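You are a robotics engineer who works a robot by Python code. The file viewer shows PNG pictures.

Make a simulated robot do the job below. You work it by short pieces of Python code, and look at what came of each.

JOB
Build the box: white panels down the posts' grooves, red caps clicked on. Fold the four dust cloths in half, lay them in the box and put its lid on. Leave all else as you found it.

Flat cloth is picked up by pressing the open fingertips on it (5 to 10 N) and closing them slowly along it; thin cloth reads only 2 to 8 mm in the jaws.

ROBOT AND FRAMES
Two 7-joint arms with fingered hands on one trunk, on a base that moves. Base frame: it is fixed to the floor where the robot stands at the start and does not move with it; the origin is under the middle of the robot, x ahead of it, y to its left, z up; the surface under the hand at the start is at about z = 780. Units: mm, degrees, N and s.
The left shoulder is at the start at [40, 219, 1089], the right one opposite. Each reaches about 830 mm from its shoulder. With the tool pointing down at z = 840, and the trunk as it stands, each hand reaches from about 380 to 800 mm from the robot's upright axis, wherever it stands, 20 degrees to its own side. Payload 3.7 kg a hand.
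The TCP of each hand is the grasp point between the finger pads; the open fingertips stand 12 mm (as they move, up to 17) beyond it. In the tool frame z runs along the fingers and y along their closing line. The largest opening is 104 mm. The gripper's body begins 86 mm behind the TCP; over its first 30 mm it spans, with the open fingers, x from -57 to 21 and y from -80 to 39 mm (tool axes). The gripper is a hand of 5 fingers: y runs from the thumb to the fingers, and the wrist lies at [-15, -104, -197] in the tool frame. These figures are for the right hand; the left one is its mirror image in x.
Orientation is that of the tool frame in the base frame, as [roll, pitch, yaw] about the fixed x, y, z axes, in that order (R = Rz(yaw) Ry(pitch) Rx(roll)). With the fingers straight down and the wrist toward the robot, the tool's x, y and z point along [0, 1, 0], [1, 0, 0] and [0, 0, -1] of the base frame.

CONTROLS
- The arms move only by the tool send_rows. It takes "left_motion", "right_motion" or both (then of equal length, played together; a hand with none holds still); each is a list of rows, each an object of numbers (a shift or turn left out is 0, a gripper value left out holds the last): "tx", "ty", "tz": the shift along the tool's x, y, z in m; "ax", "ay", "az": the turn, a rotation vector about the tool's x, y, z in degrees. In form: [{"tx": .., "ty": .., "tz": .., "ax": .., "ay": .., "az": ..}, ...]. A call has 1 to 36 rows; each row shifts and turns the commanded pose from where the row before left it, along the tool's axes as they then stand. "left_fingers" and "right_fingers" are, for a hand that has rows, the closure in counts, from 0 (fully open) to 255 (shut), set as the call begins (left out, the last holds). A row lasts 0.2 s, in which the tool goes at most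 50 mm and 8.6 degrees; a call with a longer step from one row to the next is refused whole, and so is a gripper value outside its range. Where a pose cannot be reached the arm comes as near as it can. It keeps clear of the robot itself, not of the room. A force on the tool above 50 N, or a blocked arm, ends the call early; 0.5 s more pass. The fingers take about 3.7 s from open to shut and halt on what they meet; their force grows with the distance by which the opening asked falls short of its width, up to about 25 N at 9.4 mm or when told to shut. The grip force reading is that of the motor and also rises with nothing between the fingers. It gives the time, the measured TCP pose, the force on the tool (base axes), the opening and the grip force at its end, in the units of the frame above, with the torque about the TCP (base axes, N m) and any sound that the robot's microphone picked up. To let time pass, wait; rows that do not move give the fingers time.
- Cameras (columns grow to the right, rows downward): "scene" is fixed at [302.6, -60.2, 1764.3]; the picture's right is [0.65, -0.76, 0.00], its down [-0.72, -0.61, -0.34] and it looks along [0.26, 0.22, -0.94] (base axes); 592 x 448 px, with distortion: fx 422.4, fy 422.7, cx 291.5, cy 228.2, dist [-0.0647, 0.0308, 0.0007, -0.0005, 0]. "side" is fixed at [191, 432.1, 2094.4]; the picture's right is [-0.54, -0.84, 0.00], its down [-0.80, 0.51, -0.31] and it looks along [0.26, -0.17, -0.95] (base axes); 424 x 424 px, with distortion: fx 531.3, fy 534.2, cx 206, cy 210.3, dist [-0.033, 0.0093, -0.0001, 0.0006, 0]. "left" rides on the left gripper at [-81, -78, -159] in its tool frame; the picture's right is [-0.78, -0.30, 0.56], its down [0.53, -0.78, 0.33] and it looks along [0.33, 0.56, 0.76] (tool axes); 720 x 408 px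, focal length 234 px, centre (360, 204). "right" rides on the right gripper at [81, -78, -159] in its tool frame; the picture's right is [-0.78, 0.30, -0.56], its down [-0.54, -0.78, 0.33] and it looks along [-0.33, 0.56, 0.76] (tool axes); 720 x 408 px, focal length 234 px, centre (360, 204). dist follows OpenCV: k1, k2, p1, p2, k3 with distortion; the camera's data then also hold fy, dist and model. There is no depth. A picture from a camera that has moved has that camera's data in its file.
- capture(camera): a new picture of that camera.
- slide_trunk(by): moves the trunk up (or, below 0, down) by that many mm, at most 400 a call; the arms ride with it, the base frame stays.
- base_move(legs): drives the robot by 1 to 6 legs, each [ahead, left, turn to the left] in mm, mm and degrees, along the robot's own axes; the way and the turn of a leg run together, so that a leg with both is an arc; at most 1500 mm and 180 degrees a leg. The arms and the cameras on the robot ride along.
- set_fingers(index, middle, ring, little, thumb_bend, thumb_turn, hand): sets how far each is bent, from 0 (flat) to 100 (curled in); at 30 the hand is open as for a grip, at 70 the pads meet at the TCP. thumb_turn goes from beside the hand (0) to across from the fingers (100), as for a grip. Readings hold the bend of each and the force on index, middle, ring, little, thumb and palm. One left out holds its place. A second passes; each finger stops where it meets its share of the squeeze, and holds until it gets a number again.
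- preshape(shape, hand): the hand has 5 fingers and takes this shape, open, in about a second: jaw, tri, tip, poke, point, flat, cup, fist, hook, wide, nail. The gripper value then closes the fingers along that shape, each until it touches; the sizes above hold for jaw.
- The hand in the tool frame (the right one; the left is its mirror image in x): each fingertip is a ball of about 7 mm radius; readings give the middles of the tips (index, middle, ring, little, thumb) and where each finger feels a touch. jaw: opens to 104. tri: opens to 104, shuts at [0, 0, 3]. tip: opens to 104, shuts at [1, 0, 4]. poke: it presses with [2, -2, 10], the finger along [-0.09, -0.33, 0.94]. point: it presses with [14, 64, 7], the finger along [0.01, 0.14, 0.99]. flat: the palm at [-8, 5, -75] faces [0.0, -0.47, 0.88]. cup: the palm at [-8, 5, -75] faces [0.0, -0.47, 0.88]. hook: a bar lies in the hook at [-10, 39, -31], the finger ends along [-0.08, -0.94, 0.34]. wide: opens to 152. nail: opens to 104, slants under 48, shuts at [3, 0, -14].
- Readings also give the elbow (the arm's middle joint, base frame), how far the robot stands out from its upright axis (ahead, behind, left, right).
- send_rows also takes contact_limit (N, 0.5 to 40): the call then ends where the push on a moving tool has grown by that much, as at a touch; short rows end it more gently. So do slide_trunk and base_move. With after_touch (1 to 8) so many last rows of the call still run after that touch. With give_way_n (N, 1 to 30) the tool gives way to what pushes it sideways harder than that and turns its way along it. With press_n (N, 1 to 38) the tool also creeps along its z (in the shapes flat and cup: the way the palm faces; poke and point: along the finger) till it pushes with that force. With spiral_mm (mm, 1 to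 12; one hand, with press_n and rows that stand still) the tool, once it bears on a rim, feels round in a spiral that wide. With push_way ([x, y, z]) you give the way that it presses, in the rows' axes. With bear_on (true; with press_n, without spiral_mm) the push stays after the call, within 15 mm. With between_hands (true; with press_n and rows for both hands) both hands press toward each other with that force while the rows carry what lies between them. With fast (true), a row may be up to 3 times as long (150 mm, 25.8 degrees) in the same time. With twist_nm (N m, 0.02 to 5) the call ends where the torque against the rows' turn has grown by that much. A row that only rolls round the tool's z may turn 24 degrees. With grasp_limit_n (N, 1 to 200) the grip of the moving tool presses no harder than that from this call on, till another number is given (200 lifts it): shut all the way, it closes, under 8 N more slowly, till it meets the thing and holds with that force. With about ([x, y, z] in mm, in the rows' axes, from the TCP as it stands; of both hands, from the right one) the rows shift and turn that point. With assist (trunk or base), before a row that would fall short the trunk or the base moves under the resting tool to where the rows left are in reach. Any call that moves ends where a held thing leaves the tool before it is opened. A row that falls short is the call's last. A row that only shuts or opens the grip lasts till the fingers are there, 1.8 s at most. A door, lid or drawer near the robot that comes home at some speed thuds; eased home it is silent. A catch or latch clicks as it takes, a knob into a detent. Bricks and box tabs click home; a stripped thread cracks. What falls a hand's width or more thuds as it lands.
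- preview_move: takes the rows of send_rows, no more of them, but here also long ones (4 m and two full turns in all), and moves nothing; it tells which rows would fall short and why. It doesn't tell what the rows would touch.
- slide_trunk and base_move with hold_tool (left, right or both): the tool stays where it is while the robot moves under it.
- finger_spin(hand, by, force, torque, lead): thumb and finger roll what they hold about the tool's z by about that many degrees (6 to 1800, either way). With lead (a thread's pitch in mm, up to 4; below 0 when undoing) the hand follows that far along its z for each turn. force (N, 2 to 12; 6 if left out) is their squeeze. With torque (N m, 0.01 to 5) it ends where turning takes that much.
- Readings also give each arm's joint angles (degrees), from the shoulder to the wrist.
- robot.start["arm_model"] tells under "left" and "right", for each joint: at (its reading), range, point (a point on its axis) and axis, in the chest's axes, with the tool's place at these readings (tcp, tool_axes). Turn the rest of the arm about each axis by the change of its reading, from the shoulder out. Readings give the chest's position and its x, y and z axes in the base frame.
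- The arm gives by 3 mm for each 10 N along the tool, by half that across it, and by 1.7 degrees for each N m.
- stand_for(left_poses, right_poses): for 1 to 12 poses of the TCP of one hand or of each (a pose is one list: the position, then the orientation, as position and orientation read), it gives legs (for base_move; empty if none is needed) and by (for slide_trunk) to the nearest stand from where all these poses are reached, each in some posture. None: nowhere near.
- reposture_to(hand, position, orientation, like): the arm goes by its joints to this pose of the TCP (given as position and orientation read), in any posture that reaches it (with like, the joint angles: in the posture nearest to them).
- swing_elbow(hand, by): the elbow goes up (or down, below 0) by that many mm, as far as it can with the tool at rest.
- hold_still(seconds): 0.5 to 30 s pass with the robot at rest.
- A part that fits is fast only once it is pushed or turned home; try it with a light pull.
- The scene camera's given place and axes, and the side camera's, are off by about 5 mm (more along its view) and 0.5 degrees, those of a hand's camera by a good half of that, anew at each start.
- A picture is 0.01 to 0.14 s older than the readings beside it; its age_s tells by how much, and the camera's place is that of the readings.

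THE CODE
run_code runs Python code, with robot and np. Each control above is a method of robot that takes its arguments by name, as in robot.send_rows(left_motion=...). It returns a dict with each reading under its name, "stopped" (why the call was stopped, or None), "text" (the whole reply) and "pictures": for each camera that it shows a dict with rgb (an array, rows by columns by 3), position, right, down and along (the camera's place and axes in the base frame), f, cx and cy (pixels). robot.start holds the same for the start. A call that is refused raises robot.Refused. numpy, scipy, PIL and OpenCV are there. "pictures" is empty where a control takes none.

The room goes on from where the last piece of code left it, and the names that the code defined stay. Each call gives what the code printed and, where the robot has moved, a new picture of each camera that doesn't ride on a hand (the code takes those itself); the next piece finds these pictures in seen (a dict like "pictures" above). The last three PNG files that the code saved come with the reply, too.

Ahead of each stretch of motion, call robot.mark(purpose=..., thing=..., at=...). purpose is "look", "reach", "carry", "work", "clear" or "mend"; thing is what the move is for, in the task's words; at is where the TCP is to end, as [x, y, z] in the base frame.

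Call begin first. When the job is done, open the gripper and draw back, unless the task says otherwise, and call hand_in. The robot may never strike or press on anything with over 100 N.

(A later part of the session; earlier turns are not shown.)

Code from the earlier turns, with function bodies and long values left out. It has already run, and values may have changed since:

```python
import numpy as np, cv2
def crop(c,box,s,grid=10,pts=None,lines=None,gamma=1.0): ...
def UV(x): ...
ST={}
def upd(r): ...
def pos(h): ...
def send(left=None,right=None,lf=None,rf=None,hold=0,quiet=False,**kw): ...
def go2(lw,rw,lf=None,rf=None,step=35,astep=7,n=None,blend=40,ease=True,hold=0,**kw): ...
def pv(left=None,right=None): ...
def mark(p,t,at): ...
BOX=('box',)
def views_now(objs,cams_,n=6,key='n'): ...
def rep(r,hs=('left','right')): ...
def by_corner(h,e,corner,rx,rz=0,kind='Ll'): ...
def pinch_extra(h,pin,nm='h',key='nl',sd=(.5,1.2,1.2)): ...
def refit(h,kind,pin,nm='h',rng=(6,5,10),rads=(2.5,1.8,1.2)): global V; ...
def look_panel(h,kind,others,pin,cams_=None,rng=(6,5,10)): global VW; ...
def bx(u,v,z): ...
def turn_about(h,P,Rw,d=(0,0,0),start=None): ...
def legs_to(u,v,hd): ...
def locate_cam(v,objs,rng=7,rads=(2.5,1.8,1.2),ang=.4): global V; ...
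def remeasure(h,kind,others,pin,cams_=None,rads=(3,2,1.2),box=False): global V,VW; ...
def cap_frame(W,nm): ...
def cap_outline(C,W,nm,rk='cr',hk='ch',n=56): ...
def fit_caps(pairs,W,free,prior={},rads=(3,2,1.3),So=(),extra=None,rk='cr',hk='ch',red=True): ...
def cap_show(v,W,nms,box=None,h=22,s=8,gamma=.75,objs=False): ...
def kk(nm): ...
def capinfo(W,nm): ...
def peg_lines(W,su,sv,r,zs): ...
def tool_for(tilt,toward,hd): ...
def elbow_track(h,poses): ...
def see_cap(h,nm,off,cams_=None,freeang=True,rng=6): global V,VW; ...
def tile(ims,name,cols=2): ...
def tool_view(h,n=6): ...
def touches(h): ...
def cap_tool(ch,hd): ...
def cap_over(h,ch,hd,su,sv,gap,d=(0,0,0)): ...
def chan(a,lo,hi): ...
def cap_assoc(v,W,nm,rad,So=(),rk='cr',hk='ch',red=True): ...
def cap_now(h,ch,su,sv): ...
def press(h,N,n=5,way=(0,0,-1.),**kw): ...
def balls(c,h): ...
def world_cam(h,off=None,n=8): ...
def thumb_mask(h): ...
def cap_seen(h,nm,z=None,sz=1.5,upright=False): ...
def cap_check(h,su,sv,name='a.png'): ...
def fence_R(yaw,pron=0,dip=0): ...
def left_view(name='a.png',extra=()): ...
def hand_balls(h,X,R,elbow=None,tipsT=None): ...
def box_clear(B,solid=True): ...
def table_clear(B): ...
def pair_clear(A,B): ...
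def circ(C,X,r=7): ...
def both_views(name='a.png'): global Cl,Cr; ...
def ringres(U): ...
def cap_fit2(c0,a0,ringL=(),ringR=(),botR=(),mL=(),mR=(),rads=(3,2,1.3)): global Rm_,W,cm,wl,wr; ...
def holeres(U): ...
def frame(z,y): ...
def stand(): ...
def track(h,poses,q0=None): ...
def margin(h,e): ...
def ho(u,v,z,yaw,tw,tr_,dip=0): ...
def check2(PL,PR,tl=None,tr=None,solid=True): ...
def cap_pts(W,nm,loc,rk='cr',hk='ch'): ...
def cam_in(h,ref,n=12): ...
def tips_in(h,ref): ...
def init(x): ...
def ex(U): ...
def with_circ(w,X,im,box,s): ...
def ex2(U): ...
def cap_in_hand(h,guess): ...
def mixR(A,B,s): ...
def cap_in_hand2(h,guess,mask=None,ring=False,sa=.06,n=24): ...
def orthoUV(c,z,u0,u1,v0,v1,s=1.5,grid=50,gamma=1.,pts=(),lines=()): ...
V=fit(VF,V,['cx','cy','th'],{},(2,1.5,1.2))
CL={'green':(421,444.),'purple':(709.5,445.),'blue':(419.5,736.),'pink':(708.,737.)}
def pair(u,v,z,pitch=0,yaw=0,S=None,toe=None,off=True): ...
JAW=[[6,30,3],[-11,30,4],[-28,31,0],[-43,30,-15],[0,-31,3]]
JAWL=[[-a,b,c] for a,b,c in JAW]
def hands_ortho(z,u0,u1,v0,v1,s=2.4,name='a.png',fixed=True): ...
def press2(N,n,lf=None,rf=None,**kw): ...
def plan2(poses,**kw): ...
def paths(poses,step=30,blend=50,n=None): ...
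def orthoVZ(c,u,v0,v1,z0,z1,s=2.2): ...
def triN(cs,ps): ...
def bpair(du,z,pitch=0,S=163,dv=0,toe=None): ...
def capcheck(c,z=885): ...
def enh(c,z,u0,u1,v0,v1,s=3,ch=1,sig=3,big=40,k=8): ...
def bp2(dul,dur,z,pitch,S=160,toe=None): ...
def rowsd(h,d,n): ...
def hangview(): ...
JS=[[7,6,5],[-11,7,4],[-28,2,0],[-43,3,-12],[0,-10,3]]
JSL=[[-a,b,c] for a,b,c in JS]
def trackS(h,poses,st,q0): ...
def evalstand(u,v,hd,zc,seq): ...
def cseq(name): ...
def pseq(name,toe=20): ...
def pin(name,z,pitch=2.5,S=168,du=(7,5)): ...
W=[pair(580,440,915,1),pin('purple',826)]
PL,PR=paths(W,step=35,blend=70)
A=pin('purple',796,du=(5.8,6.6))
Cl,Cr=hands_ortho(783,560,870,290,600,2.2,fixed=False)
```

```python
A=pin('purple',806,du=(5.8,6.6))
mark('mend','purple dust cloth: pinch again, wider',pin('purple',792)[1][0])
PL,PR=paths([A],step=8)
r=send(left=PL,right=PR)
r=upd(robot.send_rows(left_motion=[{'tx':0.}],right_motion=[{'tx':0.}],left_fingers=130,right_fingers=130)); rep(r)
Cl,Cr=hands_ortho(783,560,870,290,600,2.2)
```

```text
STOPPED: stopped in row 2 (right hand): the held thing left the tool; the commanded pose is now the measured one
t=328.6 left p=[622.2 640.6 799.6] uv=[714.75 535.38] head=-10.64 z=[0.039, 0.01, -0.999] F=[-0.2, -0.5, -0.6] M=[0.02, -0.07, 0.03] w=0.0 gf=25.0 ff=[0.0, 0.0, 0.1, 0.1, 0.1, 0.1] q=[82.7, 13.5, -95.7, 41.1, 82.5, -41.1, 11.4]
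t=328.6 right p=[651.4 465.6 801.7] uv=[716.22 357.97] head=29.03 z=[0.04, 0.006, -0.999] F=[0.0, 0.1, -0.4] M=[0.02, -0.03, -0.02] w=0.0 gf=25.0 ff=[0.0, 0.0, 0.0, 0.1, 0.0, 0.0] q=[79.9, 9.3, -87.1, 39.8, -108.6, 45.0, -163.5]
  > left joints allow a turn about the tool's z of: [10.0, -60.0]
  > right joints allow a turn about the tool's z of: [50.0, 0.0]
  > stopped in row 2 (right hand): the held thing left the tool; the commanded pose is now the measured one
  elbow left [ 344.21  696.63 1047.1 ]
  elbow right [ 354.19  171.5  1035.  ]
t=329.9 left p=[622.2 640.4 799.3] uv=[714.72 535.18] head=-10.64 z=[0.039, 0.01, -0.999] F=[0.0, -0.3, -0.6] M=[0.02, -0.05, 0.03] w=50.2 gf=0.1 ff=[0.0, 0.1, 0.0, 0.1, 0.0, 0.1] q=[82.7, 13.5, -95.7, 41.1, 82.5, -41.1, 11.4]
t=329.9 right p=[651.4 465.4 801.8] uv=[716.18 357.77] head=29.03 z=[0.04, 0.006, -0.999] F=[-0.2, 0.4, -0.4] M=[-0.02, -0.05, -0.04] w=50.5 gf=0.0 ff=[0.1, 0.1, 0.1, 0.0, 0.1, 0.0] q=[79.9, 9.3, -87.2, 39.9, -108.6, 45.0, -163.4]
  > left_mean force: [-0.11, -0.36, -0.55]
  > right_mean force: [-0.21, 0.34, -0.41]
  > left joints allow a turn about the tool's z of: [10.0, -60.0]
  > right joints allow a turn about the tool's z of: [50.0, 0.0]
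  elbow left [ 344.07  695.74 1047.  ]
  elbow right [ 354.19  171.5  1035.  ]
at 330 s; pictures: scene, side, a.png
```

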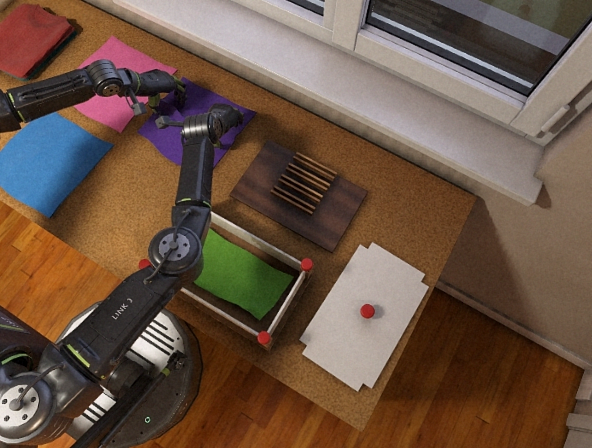

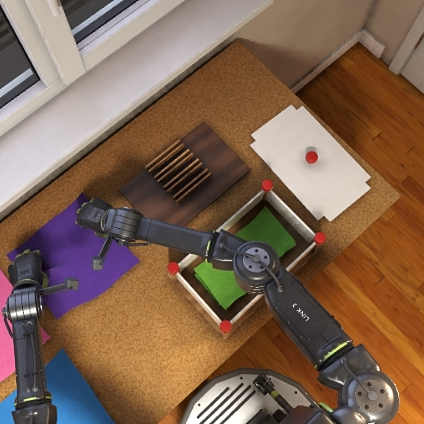

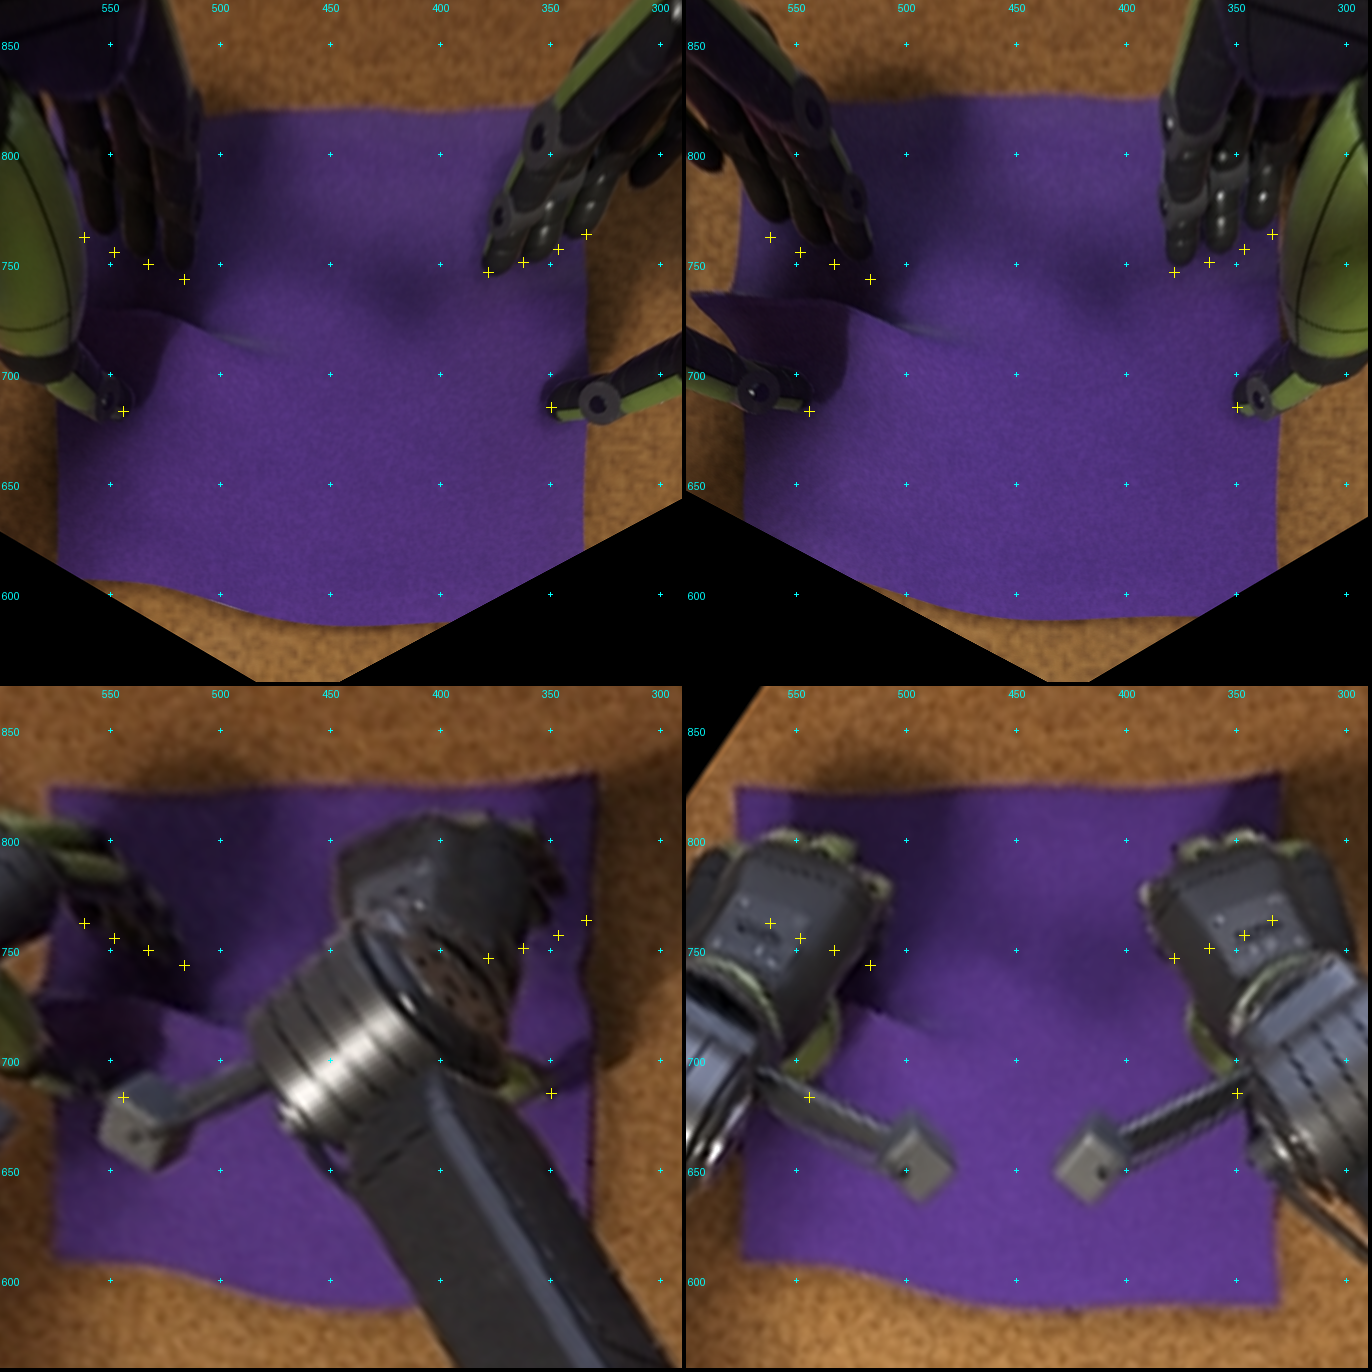

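```python
CL['purple']=(709.5,453.)
A=pin('purple',796.5,du=(6.7,3.4))
PL,PR=paths([A],step=5)
r=send(left=PL,right=PR,lf=190,rf=136,hold=1)
r=press2(7,4)
Cl,Cr=hands_ortho(783,560,870,290,600,2.2,fixed=False)
tile([crop(Cl,(250,20,650,370),2.2,grid=0,gamma=.7),crop(Cr,(70,20,470,370),2.2,grid=0,gamma=.7)],'b.png')
```

```text
t=331.1 left p=[622.5 645.2 796.7] uv=[715.77 539.88] head=-11.13 z=[0.043, 0.002, -0.999] F=[-0.4, -0.2, -0.7] M=[0.0, -0.11, 0.04] w=25.4 gf=0.0 ff=[0.1, 0.0, 0.0, 0.0, 0.0, 0.0] q=[82.0, 14.0, -94.8, 40.6, 83.4, -40.5, 9.2]
t=331.1 right p=[646.5 472.1 796.9] uv=[712.39 365.15] head=29.03 z=[0.04, 0.006, -0.999] F=[0.1, -0.1, -0.1] M=[0.01, -0.01, 0.0] w=49.2 gf=0.1 ff=[0.1, 0.1, 0.0, 0.0, 0.1, 0.1] q=[79.6, 8.9, -87.8, 40.7, -109.7, 44.8, -161.5]
  > left joints allow a turn about the tool's z of: [10.0, -60.0]
  > right joints allow a turn about the tool's z of: [50.0, 0.0]
  elbow left [ 343.62  698.65 1043.9 ]
  elbow right [ 353.43  173.75 1032.9 ]
t=332.1 left p=[623.1 645.7 791.8] uv=[716.44 540.28] head=-11.03 z=[0.045, 0.002, -0.999] F=[-1.7, -0.1, 5.8] M=[0.04, 0.03, 0.04] w=26.7 gf=0.1 ff=[0.0, 0.0, 0.0, 0.1, 0.0, 0.0] q=[81.1, 12.9, -94.1, 38.3, 83.9, -40.1, 7.4]
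t=332.1 right p=[646.  472.9 794.5] uv=[712.02 366.02] head=29.13 z=[0.04, 0.006, -0.999] F=[-0.8, -0.4, 7.6] M=[-0.12, 0.21, -0.01] w=48.8 gf=0.1 ff=[0.0, 0.1, 0.0, 0.1, 0.0, 0.0] q=[79.2, 8.1, -87.6, 39.0, -109.1, 44.4, -162.7]
  > left_mean force: [-0.54, -0.11, 2.25]
  > right_mean force: [-0.13, -0.21, 3.82]
  > left joints allow a turn about the tool's z of: [0.0, -60.0]
  > right joints allow a turn about the tool's z of: [50.0, 0.0]
  elbow left [ 343.62  692.88 1040.1 ]
  elbow right [ 354.43  178.76 1030.9 ]
at 332 s; pictures: scene, side, a.png, b.png
```

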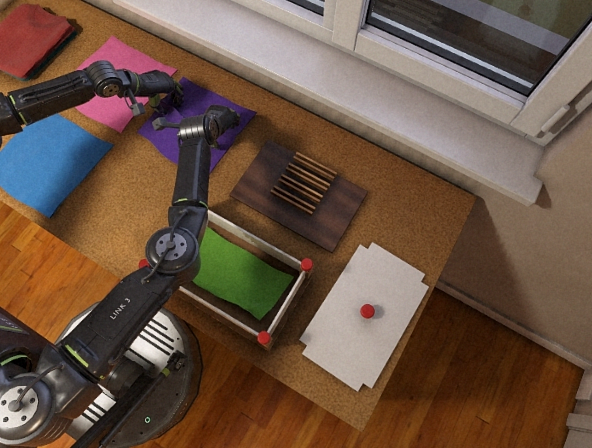

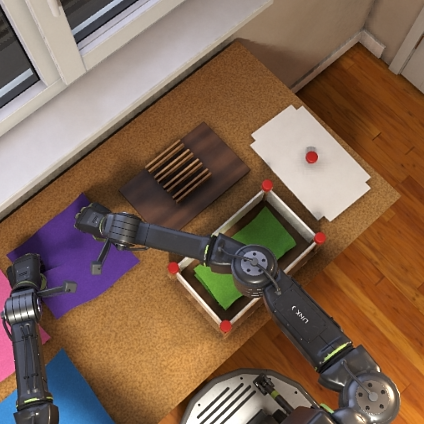

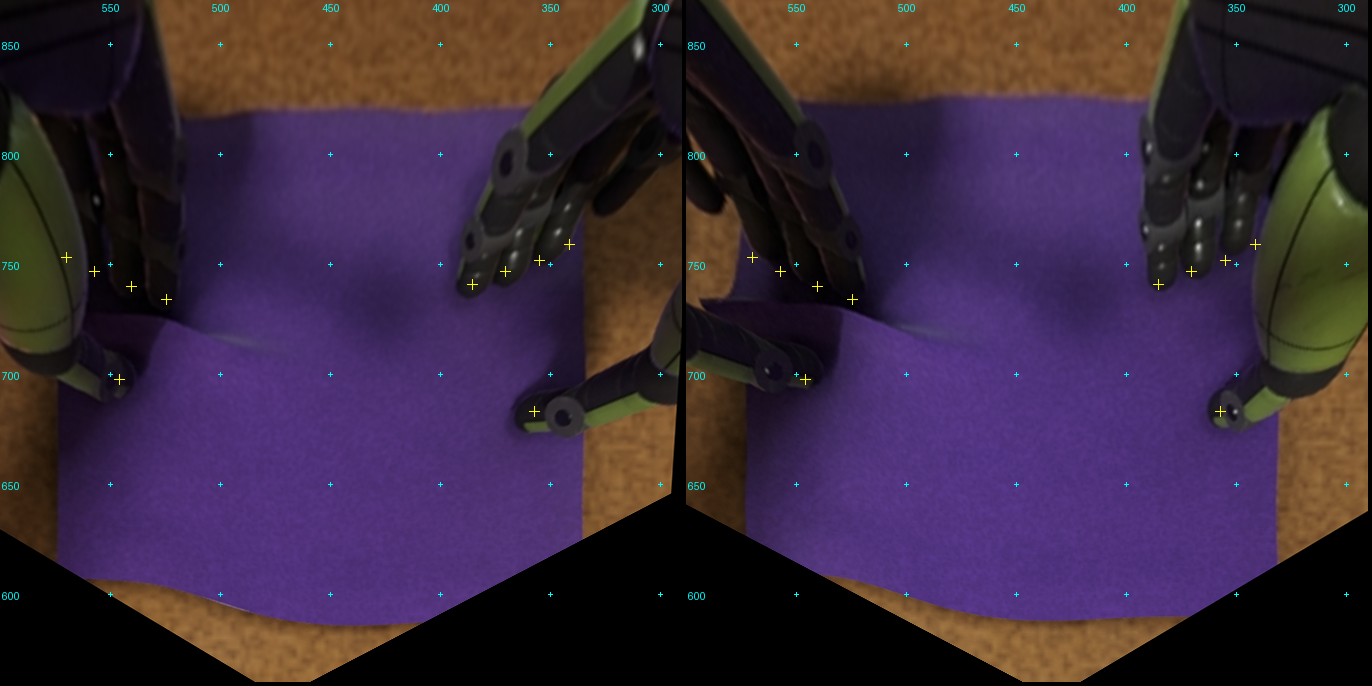

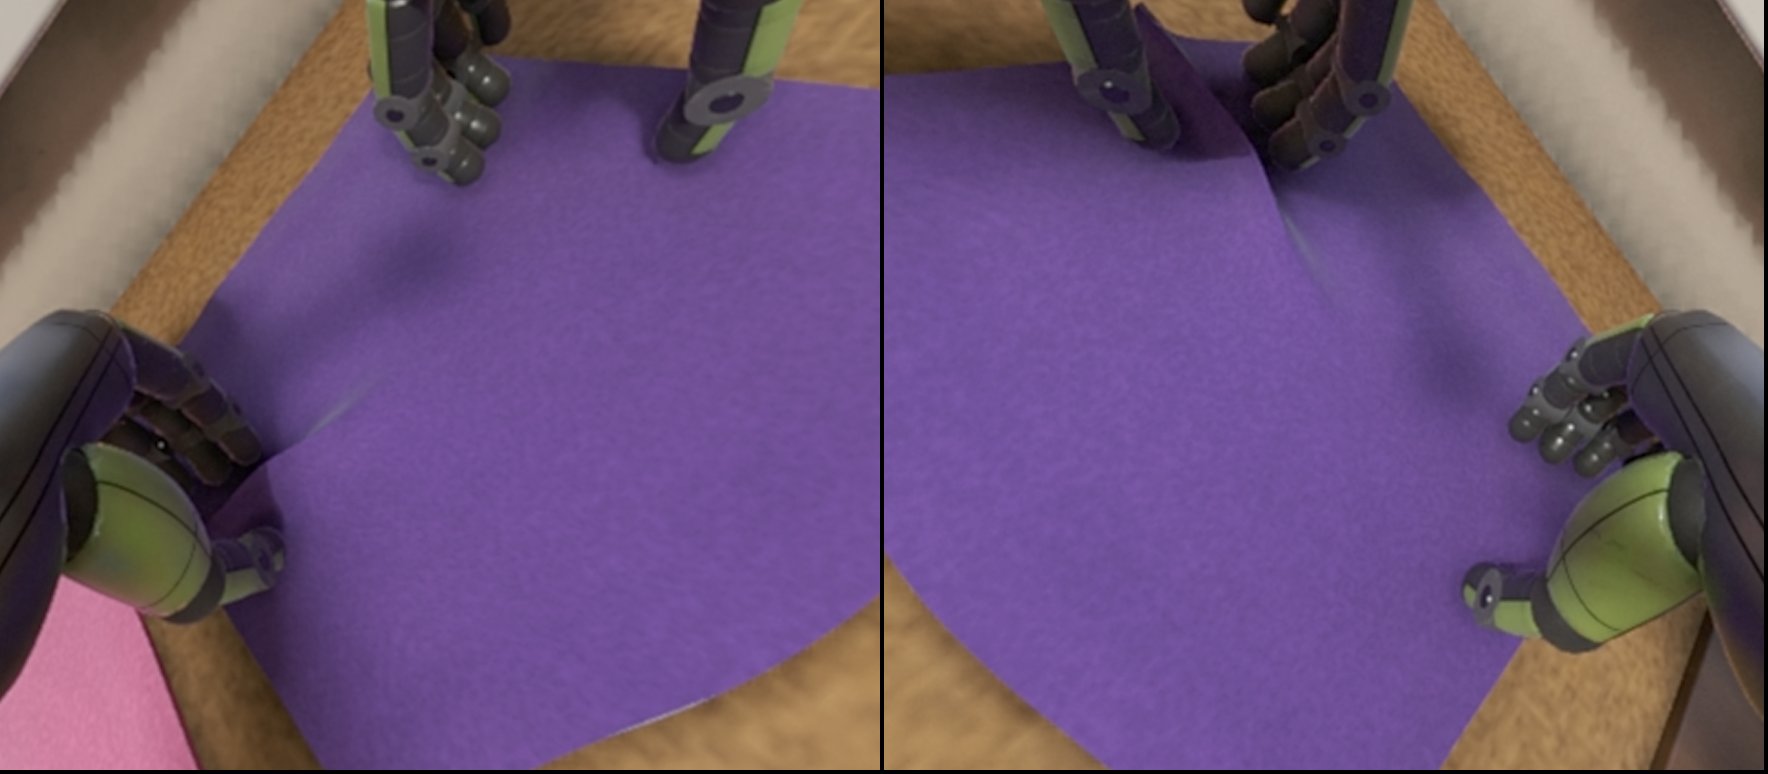

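```python
mark('work','purple dust cloth: pinch up its midline',pos('right'))
r=press2(7,10,lf=255,rf=255)
print(ST['left_fingertips'],ST['right_fingertips'])
Cl,Cr=hands_ortho(783,560,870,290,600,2.2)
tile([crop(Cl,(250,20,650,370),2.2,grid=0,gamma=.7),crop(Cr,(70,20,470,370),2.2,grid=0,gamma=.7)],'b.png')
```

```text
t=336.7 left p=[622.8 643.6 792. ] uv=[715.81 538.25] head=-11.22 z=[0.046, -0.0, -0.999] F=[-1.5, -1.9, 7.1] M=[0.0, -0.01, -0.02] w=0.0 gf=25.4 ff=[0.1, 0.0, 0.0, 0.0, 0.0, 0.0] q=[81.1, 13.0, -93.9, 38.4, 83.8, -40.1, 7.4]
t=336.7 right p=[645.9 473.  794.3] uv=[711.94 366.14] head=29.23 z=[0.043, 0.01, -0.999] F=[-0.2, 0.3, 6.5] M=[-0.03, 0.0, -0.04] w=0.0 gf=25.4 ff=[0.1, 0.1, 0.0, 0.0, 0.0, 0.0] q=[79.2, 8.2, -87.7, 39.3, -109.4, 44.1, -162.3]
  > left_mean force: [-0.95, -1.78, 6.52]
  > right_mean force: [-1.05, 0.56, 7.0]
  > left joints allow a turn about the tool's z of: [0.0, -60.0]
  > right joints allow a turn about the tool's z of: [50.0, 0.0]
  elbow left [ 343.52  692.89 1039.  ]
  elbow right [ 354.19  177.88 1031.  ]
[[-6.0, 1.6, 4.1], [12.2, 1.7, 5.7], [28.2, 0.4, 0.0], [43.1, 1.8, -11.9], [0.0, -14.2, 3.1]] [[6.8, -0.8, 2.8], [-11.9, -1.9, 2.8], [-26.9, -1.4, -0.4], [-43.1, 2.2, -12.3], [0.7, -14.4, 2.4]]
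at 337 s; pictures: scene, side, a.png, b.png
```

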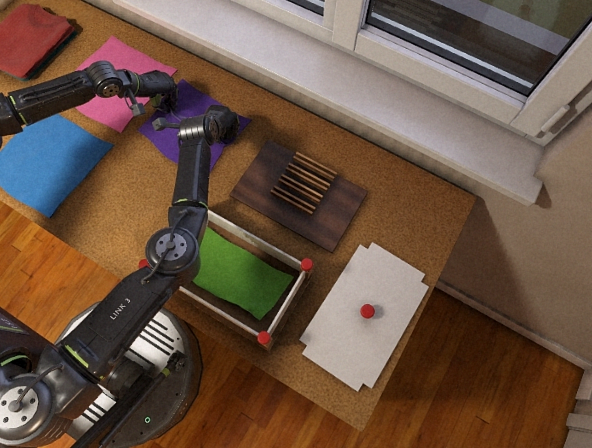

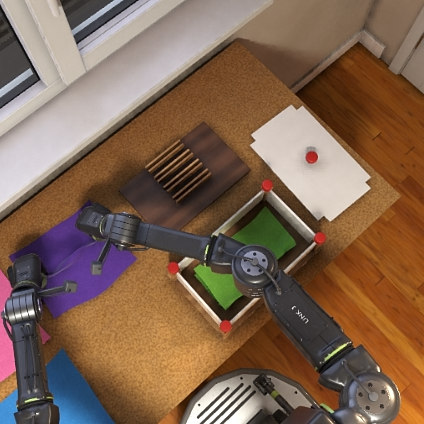

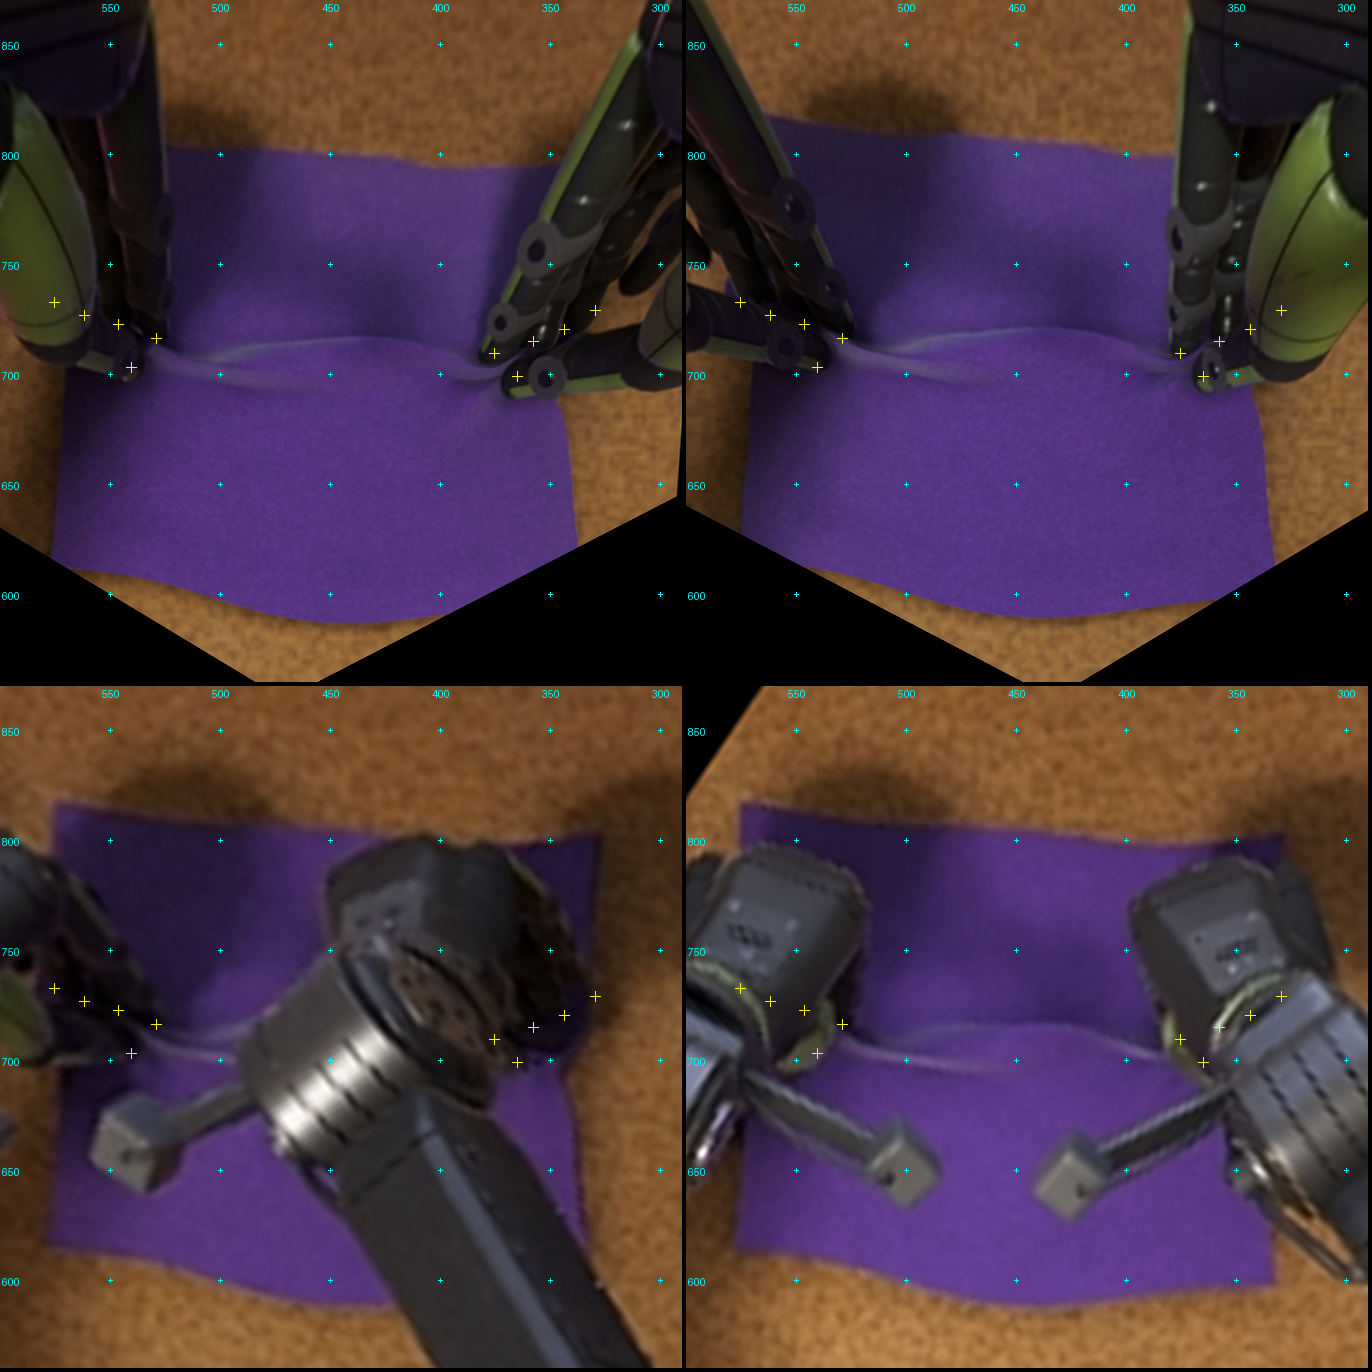

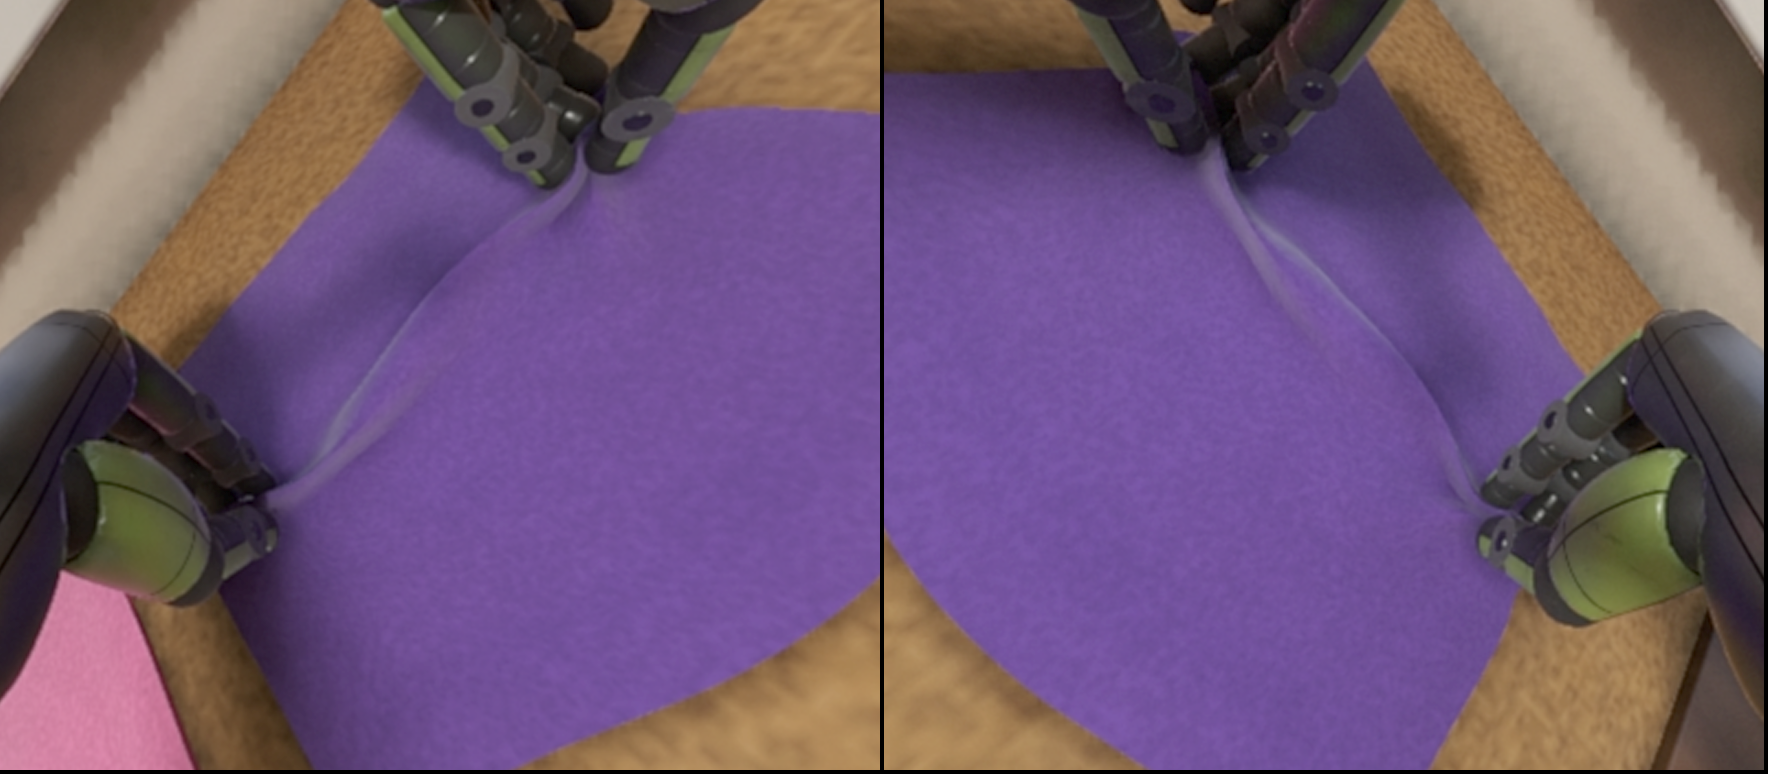

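```python
W=[pair(708,453,860,1.5,S=166),pair(670,448,950,0,S=164),pair(520,426,1040,0,S=163,yaw=1)]
mark('work','purple dust cloth: fold it in half by lifting its midline',W[-1][1][0])
PL,PR=paths(W,step=26,blend=60)
check2(PL,PR,JSL,JS); pv(PL,PR)
r=send(left=PL,right=PR)
Cl=world_cam('left');Cr=world_cam('right');VS=views_now([BOX],('scene','side'));Cs,Cd=[v.C(V) for v in VS]
hangview()
```

```text
rows: boxL boxR tabL tabR pair errL errR elbL elbR
[[ 199  206  217  229  241  254  266  264  256  249  244  241  241  243  245]
 [  72   89  111  131  151  158  155  149  140  133  129  131  136  144  148]
 [  12   33   58   82  106  129  150  168  183  196  209  222  234  245  250]
 [  15   35   59   84  107  130  151  169  184  197  210  222  235  246  251]
 [  22   21   20   20   19   19   18   18   18   17   17   17   17   17   17]
 [   0    0    0    0    0    0    0    0    0    0    0    0    0    0    0]
 [   0    0    0    0    0    0    0    0    0    0    0    0    0    0    0]
 [1044 1056 1071 1085 1099 1112 1125 1136 1147 1156 1164 1173 1181 1188 1191]
 [1035 1046 1059 1071 1083 1095 1106 1116 1124 1131 1137 1144 1151 1156 1159]]
[ 279.35  809.68 1191.13    0.    112.13   35.98  -92.01   99.78   83.2   -71.51   47.35] [ 306.91   35.05 1158.93    0.    104.22   35.19  -81.2    99.66 -102.04   78.89 -133.49]
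every row is in reach
t=340.6 left p=[ 431.6  584.6 1033.6] uv=[517.74 509.89] head=-9.60 z=[-0.002, 0.009, -1.0] F=[-0.3, -0.5, -0.7] M=[0.05, -0.08, 0.03] w=0.0 gf=25.6 ff=[0.0, 0.1, 0.1, 0.1, 0.0, 0.1] q=[111.9, 35.9, -91.8, 100.8, 82.0, -72.3, 48.8]
t=340.6 right p=[ 460.6  419.3 1036.3] uv=[520.52 342.08] head=30.00 z=[-0.001, -0.002, -1.0] F=[-0.1, 0.0, -0.5] M=[0.02, -0.03, -0.02] w=0.0 gf=24.6 ff=[0.0, 0.1, 0.1, 0.0, 0.1, 0.0] q=[104.3, 35.4, -81.3, 100.5, -102.3, 78.8, -132.9]
  > left joints allow a turn about the tool's z of: [120.0, -130.0]
  > right joints allow a turn about the tool's z of: [130.0, -30.0]
  elbow left [ 281.25  809.87 1188.9 ]
  elbow right [ 305.2    34.78 1158.1 ]
at 341 s; pictures: scene, side, a.png
```

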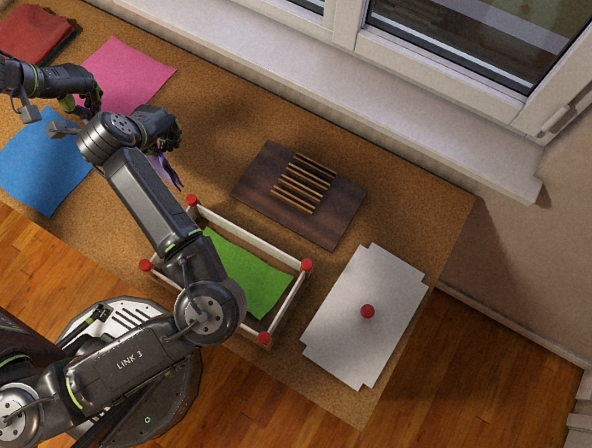

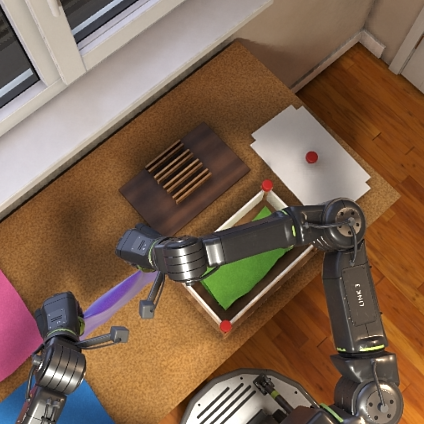

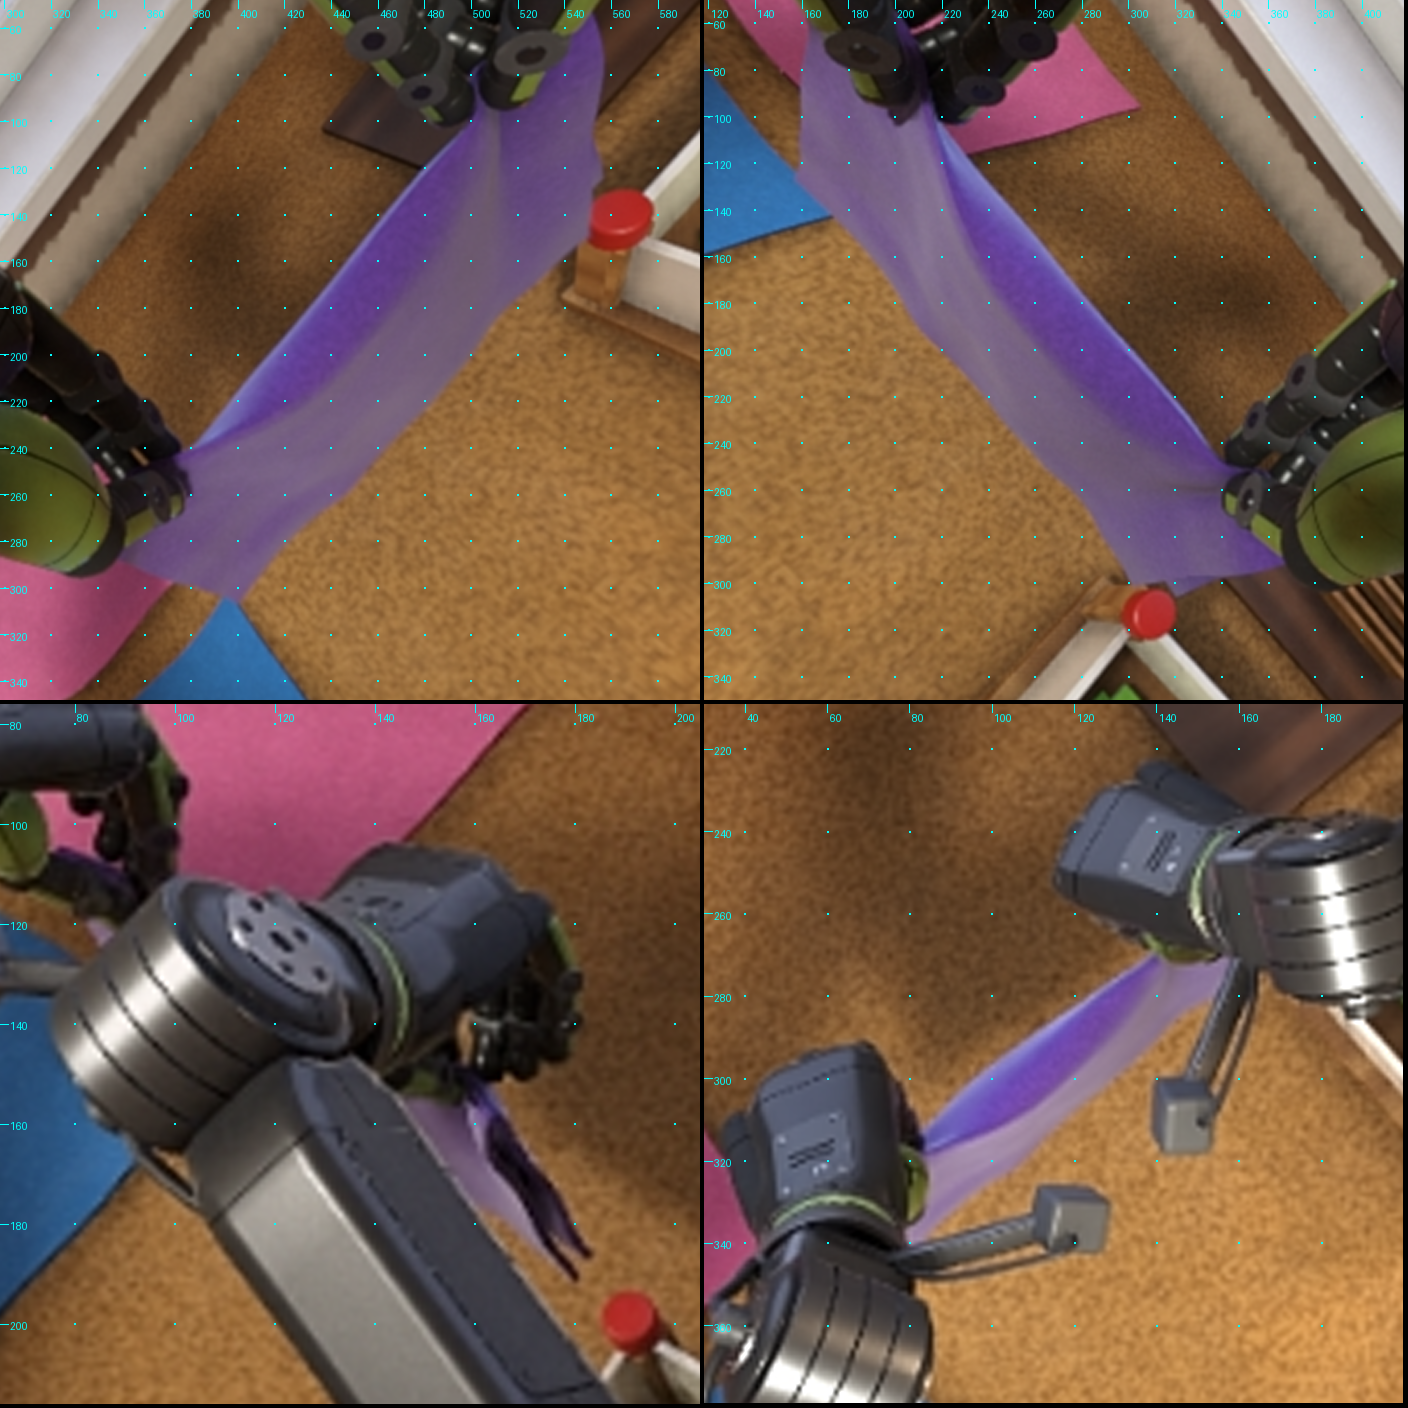

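```python
print('near left',triN([Cl,Cr],[(399,306),(157,127)]))
mark('carry','purple dust cloth, folded, into the box',bpair(-41,838)[1][0])
lg=legs_to(-30,121,10.2);print(lg)
r=upd(robot.base_move(legs=lg));rep(r);print(ST['robot x, y, heading'],UV(np.r_[ST['robot x, y, heading'][:2],0]))
Cl=world_cam('left');Cr=world_cam('right');VS=views_now([BOX],('scene','side'));Cs,Cd=[v.C(V) for v in VS]
hangview(); tile(capcheck(Cl)+capcheck(Cr),'b.png',4)
```

```text
near left (array([495.1, 552. , 926.7]), [1.4, 1.4])
[[-35.1, -292.3, 0.2]]
t=343.4 left p=[ 449.4  288.7 1034.1] uv=[489.03 214.84] head=-9.40 z=[-0.002, 0.009, -1.0] F=[0.0, -0.2, -0.6] M=[0.02, -0.04, 0.0] w=0.0 gf=25.0 ff=[0.0, 0.0, 0.0, 0.0, 0.0, 0.0] q=[111.9, 35.8, -91.8, 100.8, 82.1, -72.4, 48.8]
t=343.4 right p=[ 479.2  124.4 1036. ] uv=[492.76  47.91] head=30.20 z=[-0.001, -0.002, -1.0] F=[0.0, 0.3, -0.6] M=[0.0, -0.02, -0.03] w=0.0 gf=24.8 ff=[0.0, 0.1, 0.1, 0.1, 0.1, 0.0] q=[104.2, 35.3, -81.4, 100.4, -102.3, 78.8, -133.0]
  elbow left [ 251.56  514.99 1189.  ]
  elbow right [ 278.8  -259.71 1158.  ]
[-49.6, 111.6, 10.1] [-31.53 117.99   0.  ]
at 344 s; pictures: scene, side, a.png, b.png
```

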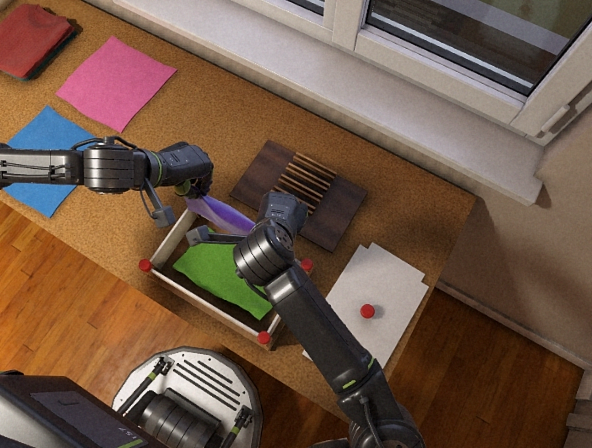

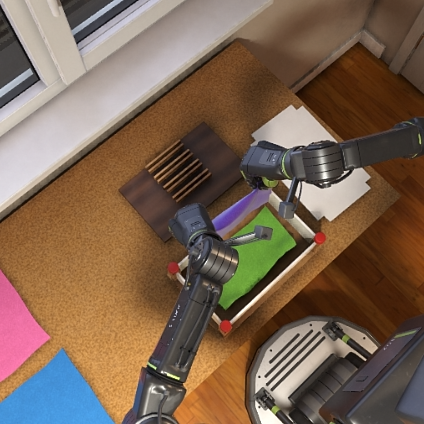

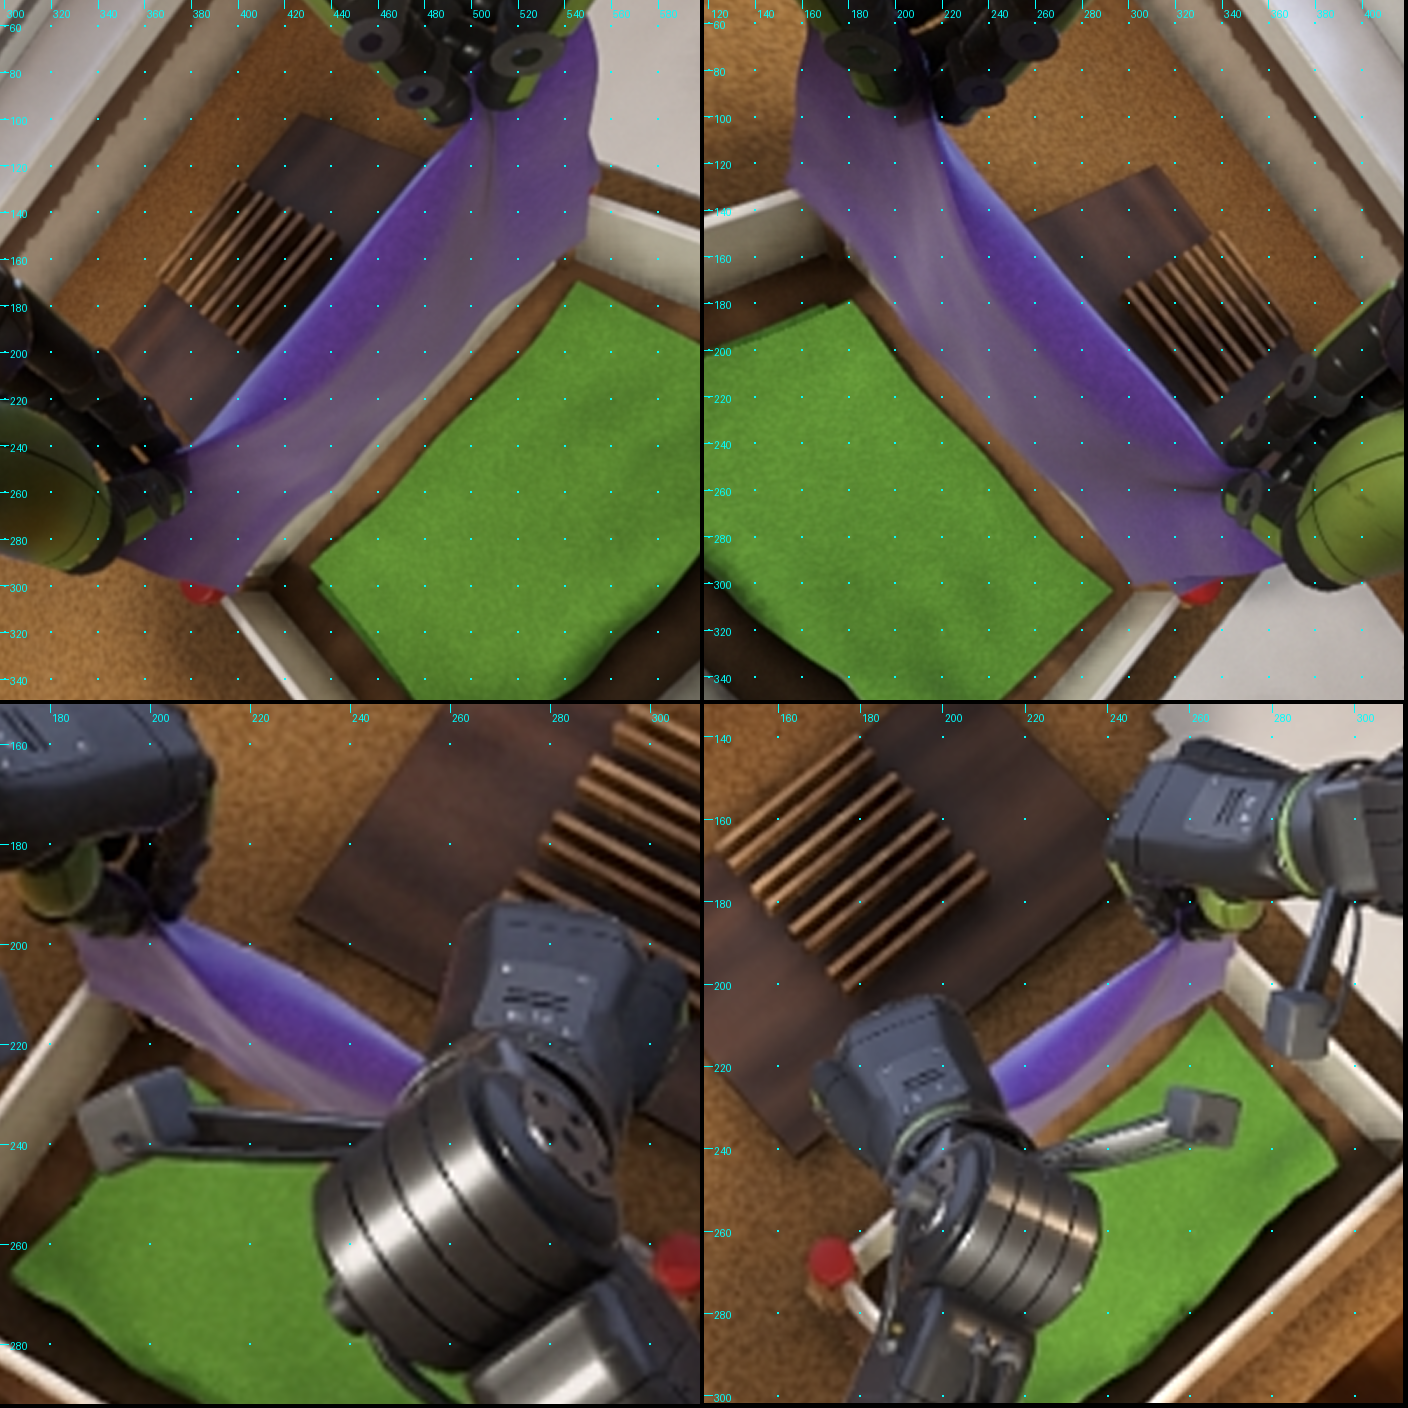

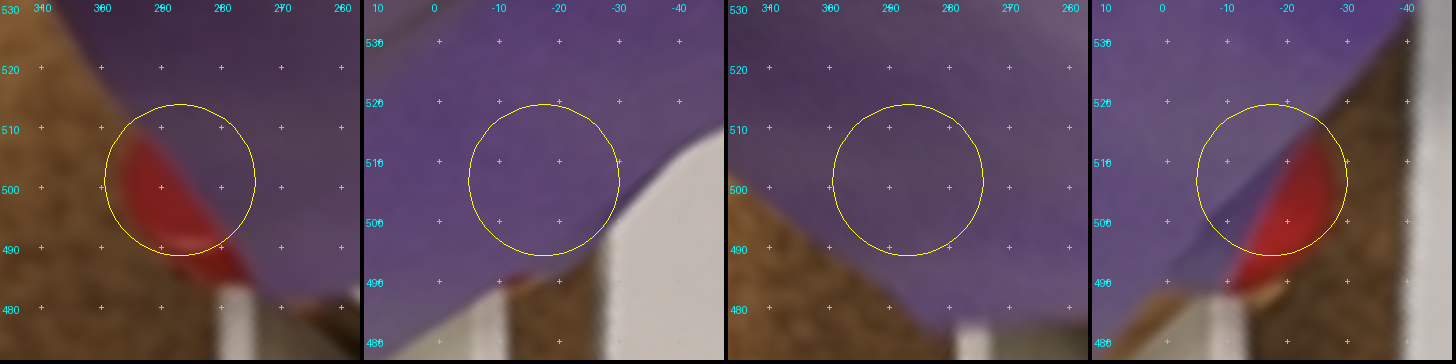

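```python
print('near left',triN([Cl,Cr,Cs],[(399,304),(154,127),(188,209)]))
print('near right',triN([Cl,Cr,Cd],[(549,148),(302,299),(269,199)]))
print('far right',triN([Cl,Cr],[(555,128),(322,305)]))
print(UV(pos('left')),UV(pos('right')))
```

```text
near left (array([464.3, 252.8, 935.8]), [0.8, 1.1, 1.6])
near right (array([469.5,  19.5, 911.9]), [1.1, 3.6, 4.4])
far right (array([478.6,   1.3, 916.9]), [0.4, 0.4])
[ 489.03  214.84 1034.1 ] [ 492.76   47.91 1036.  ]
at 344 s; pictures: none, as the robot has not moved
```

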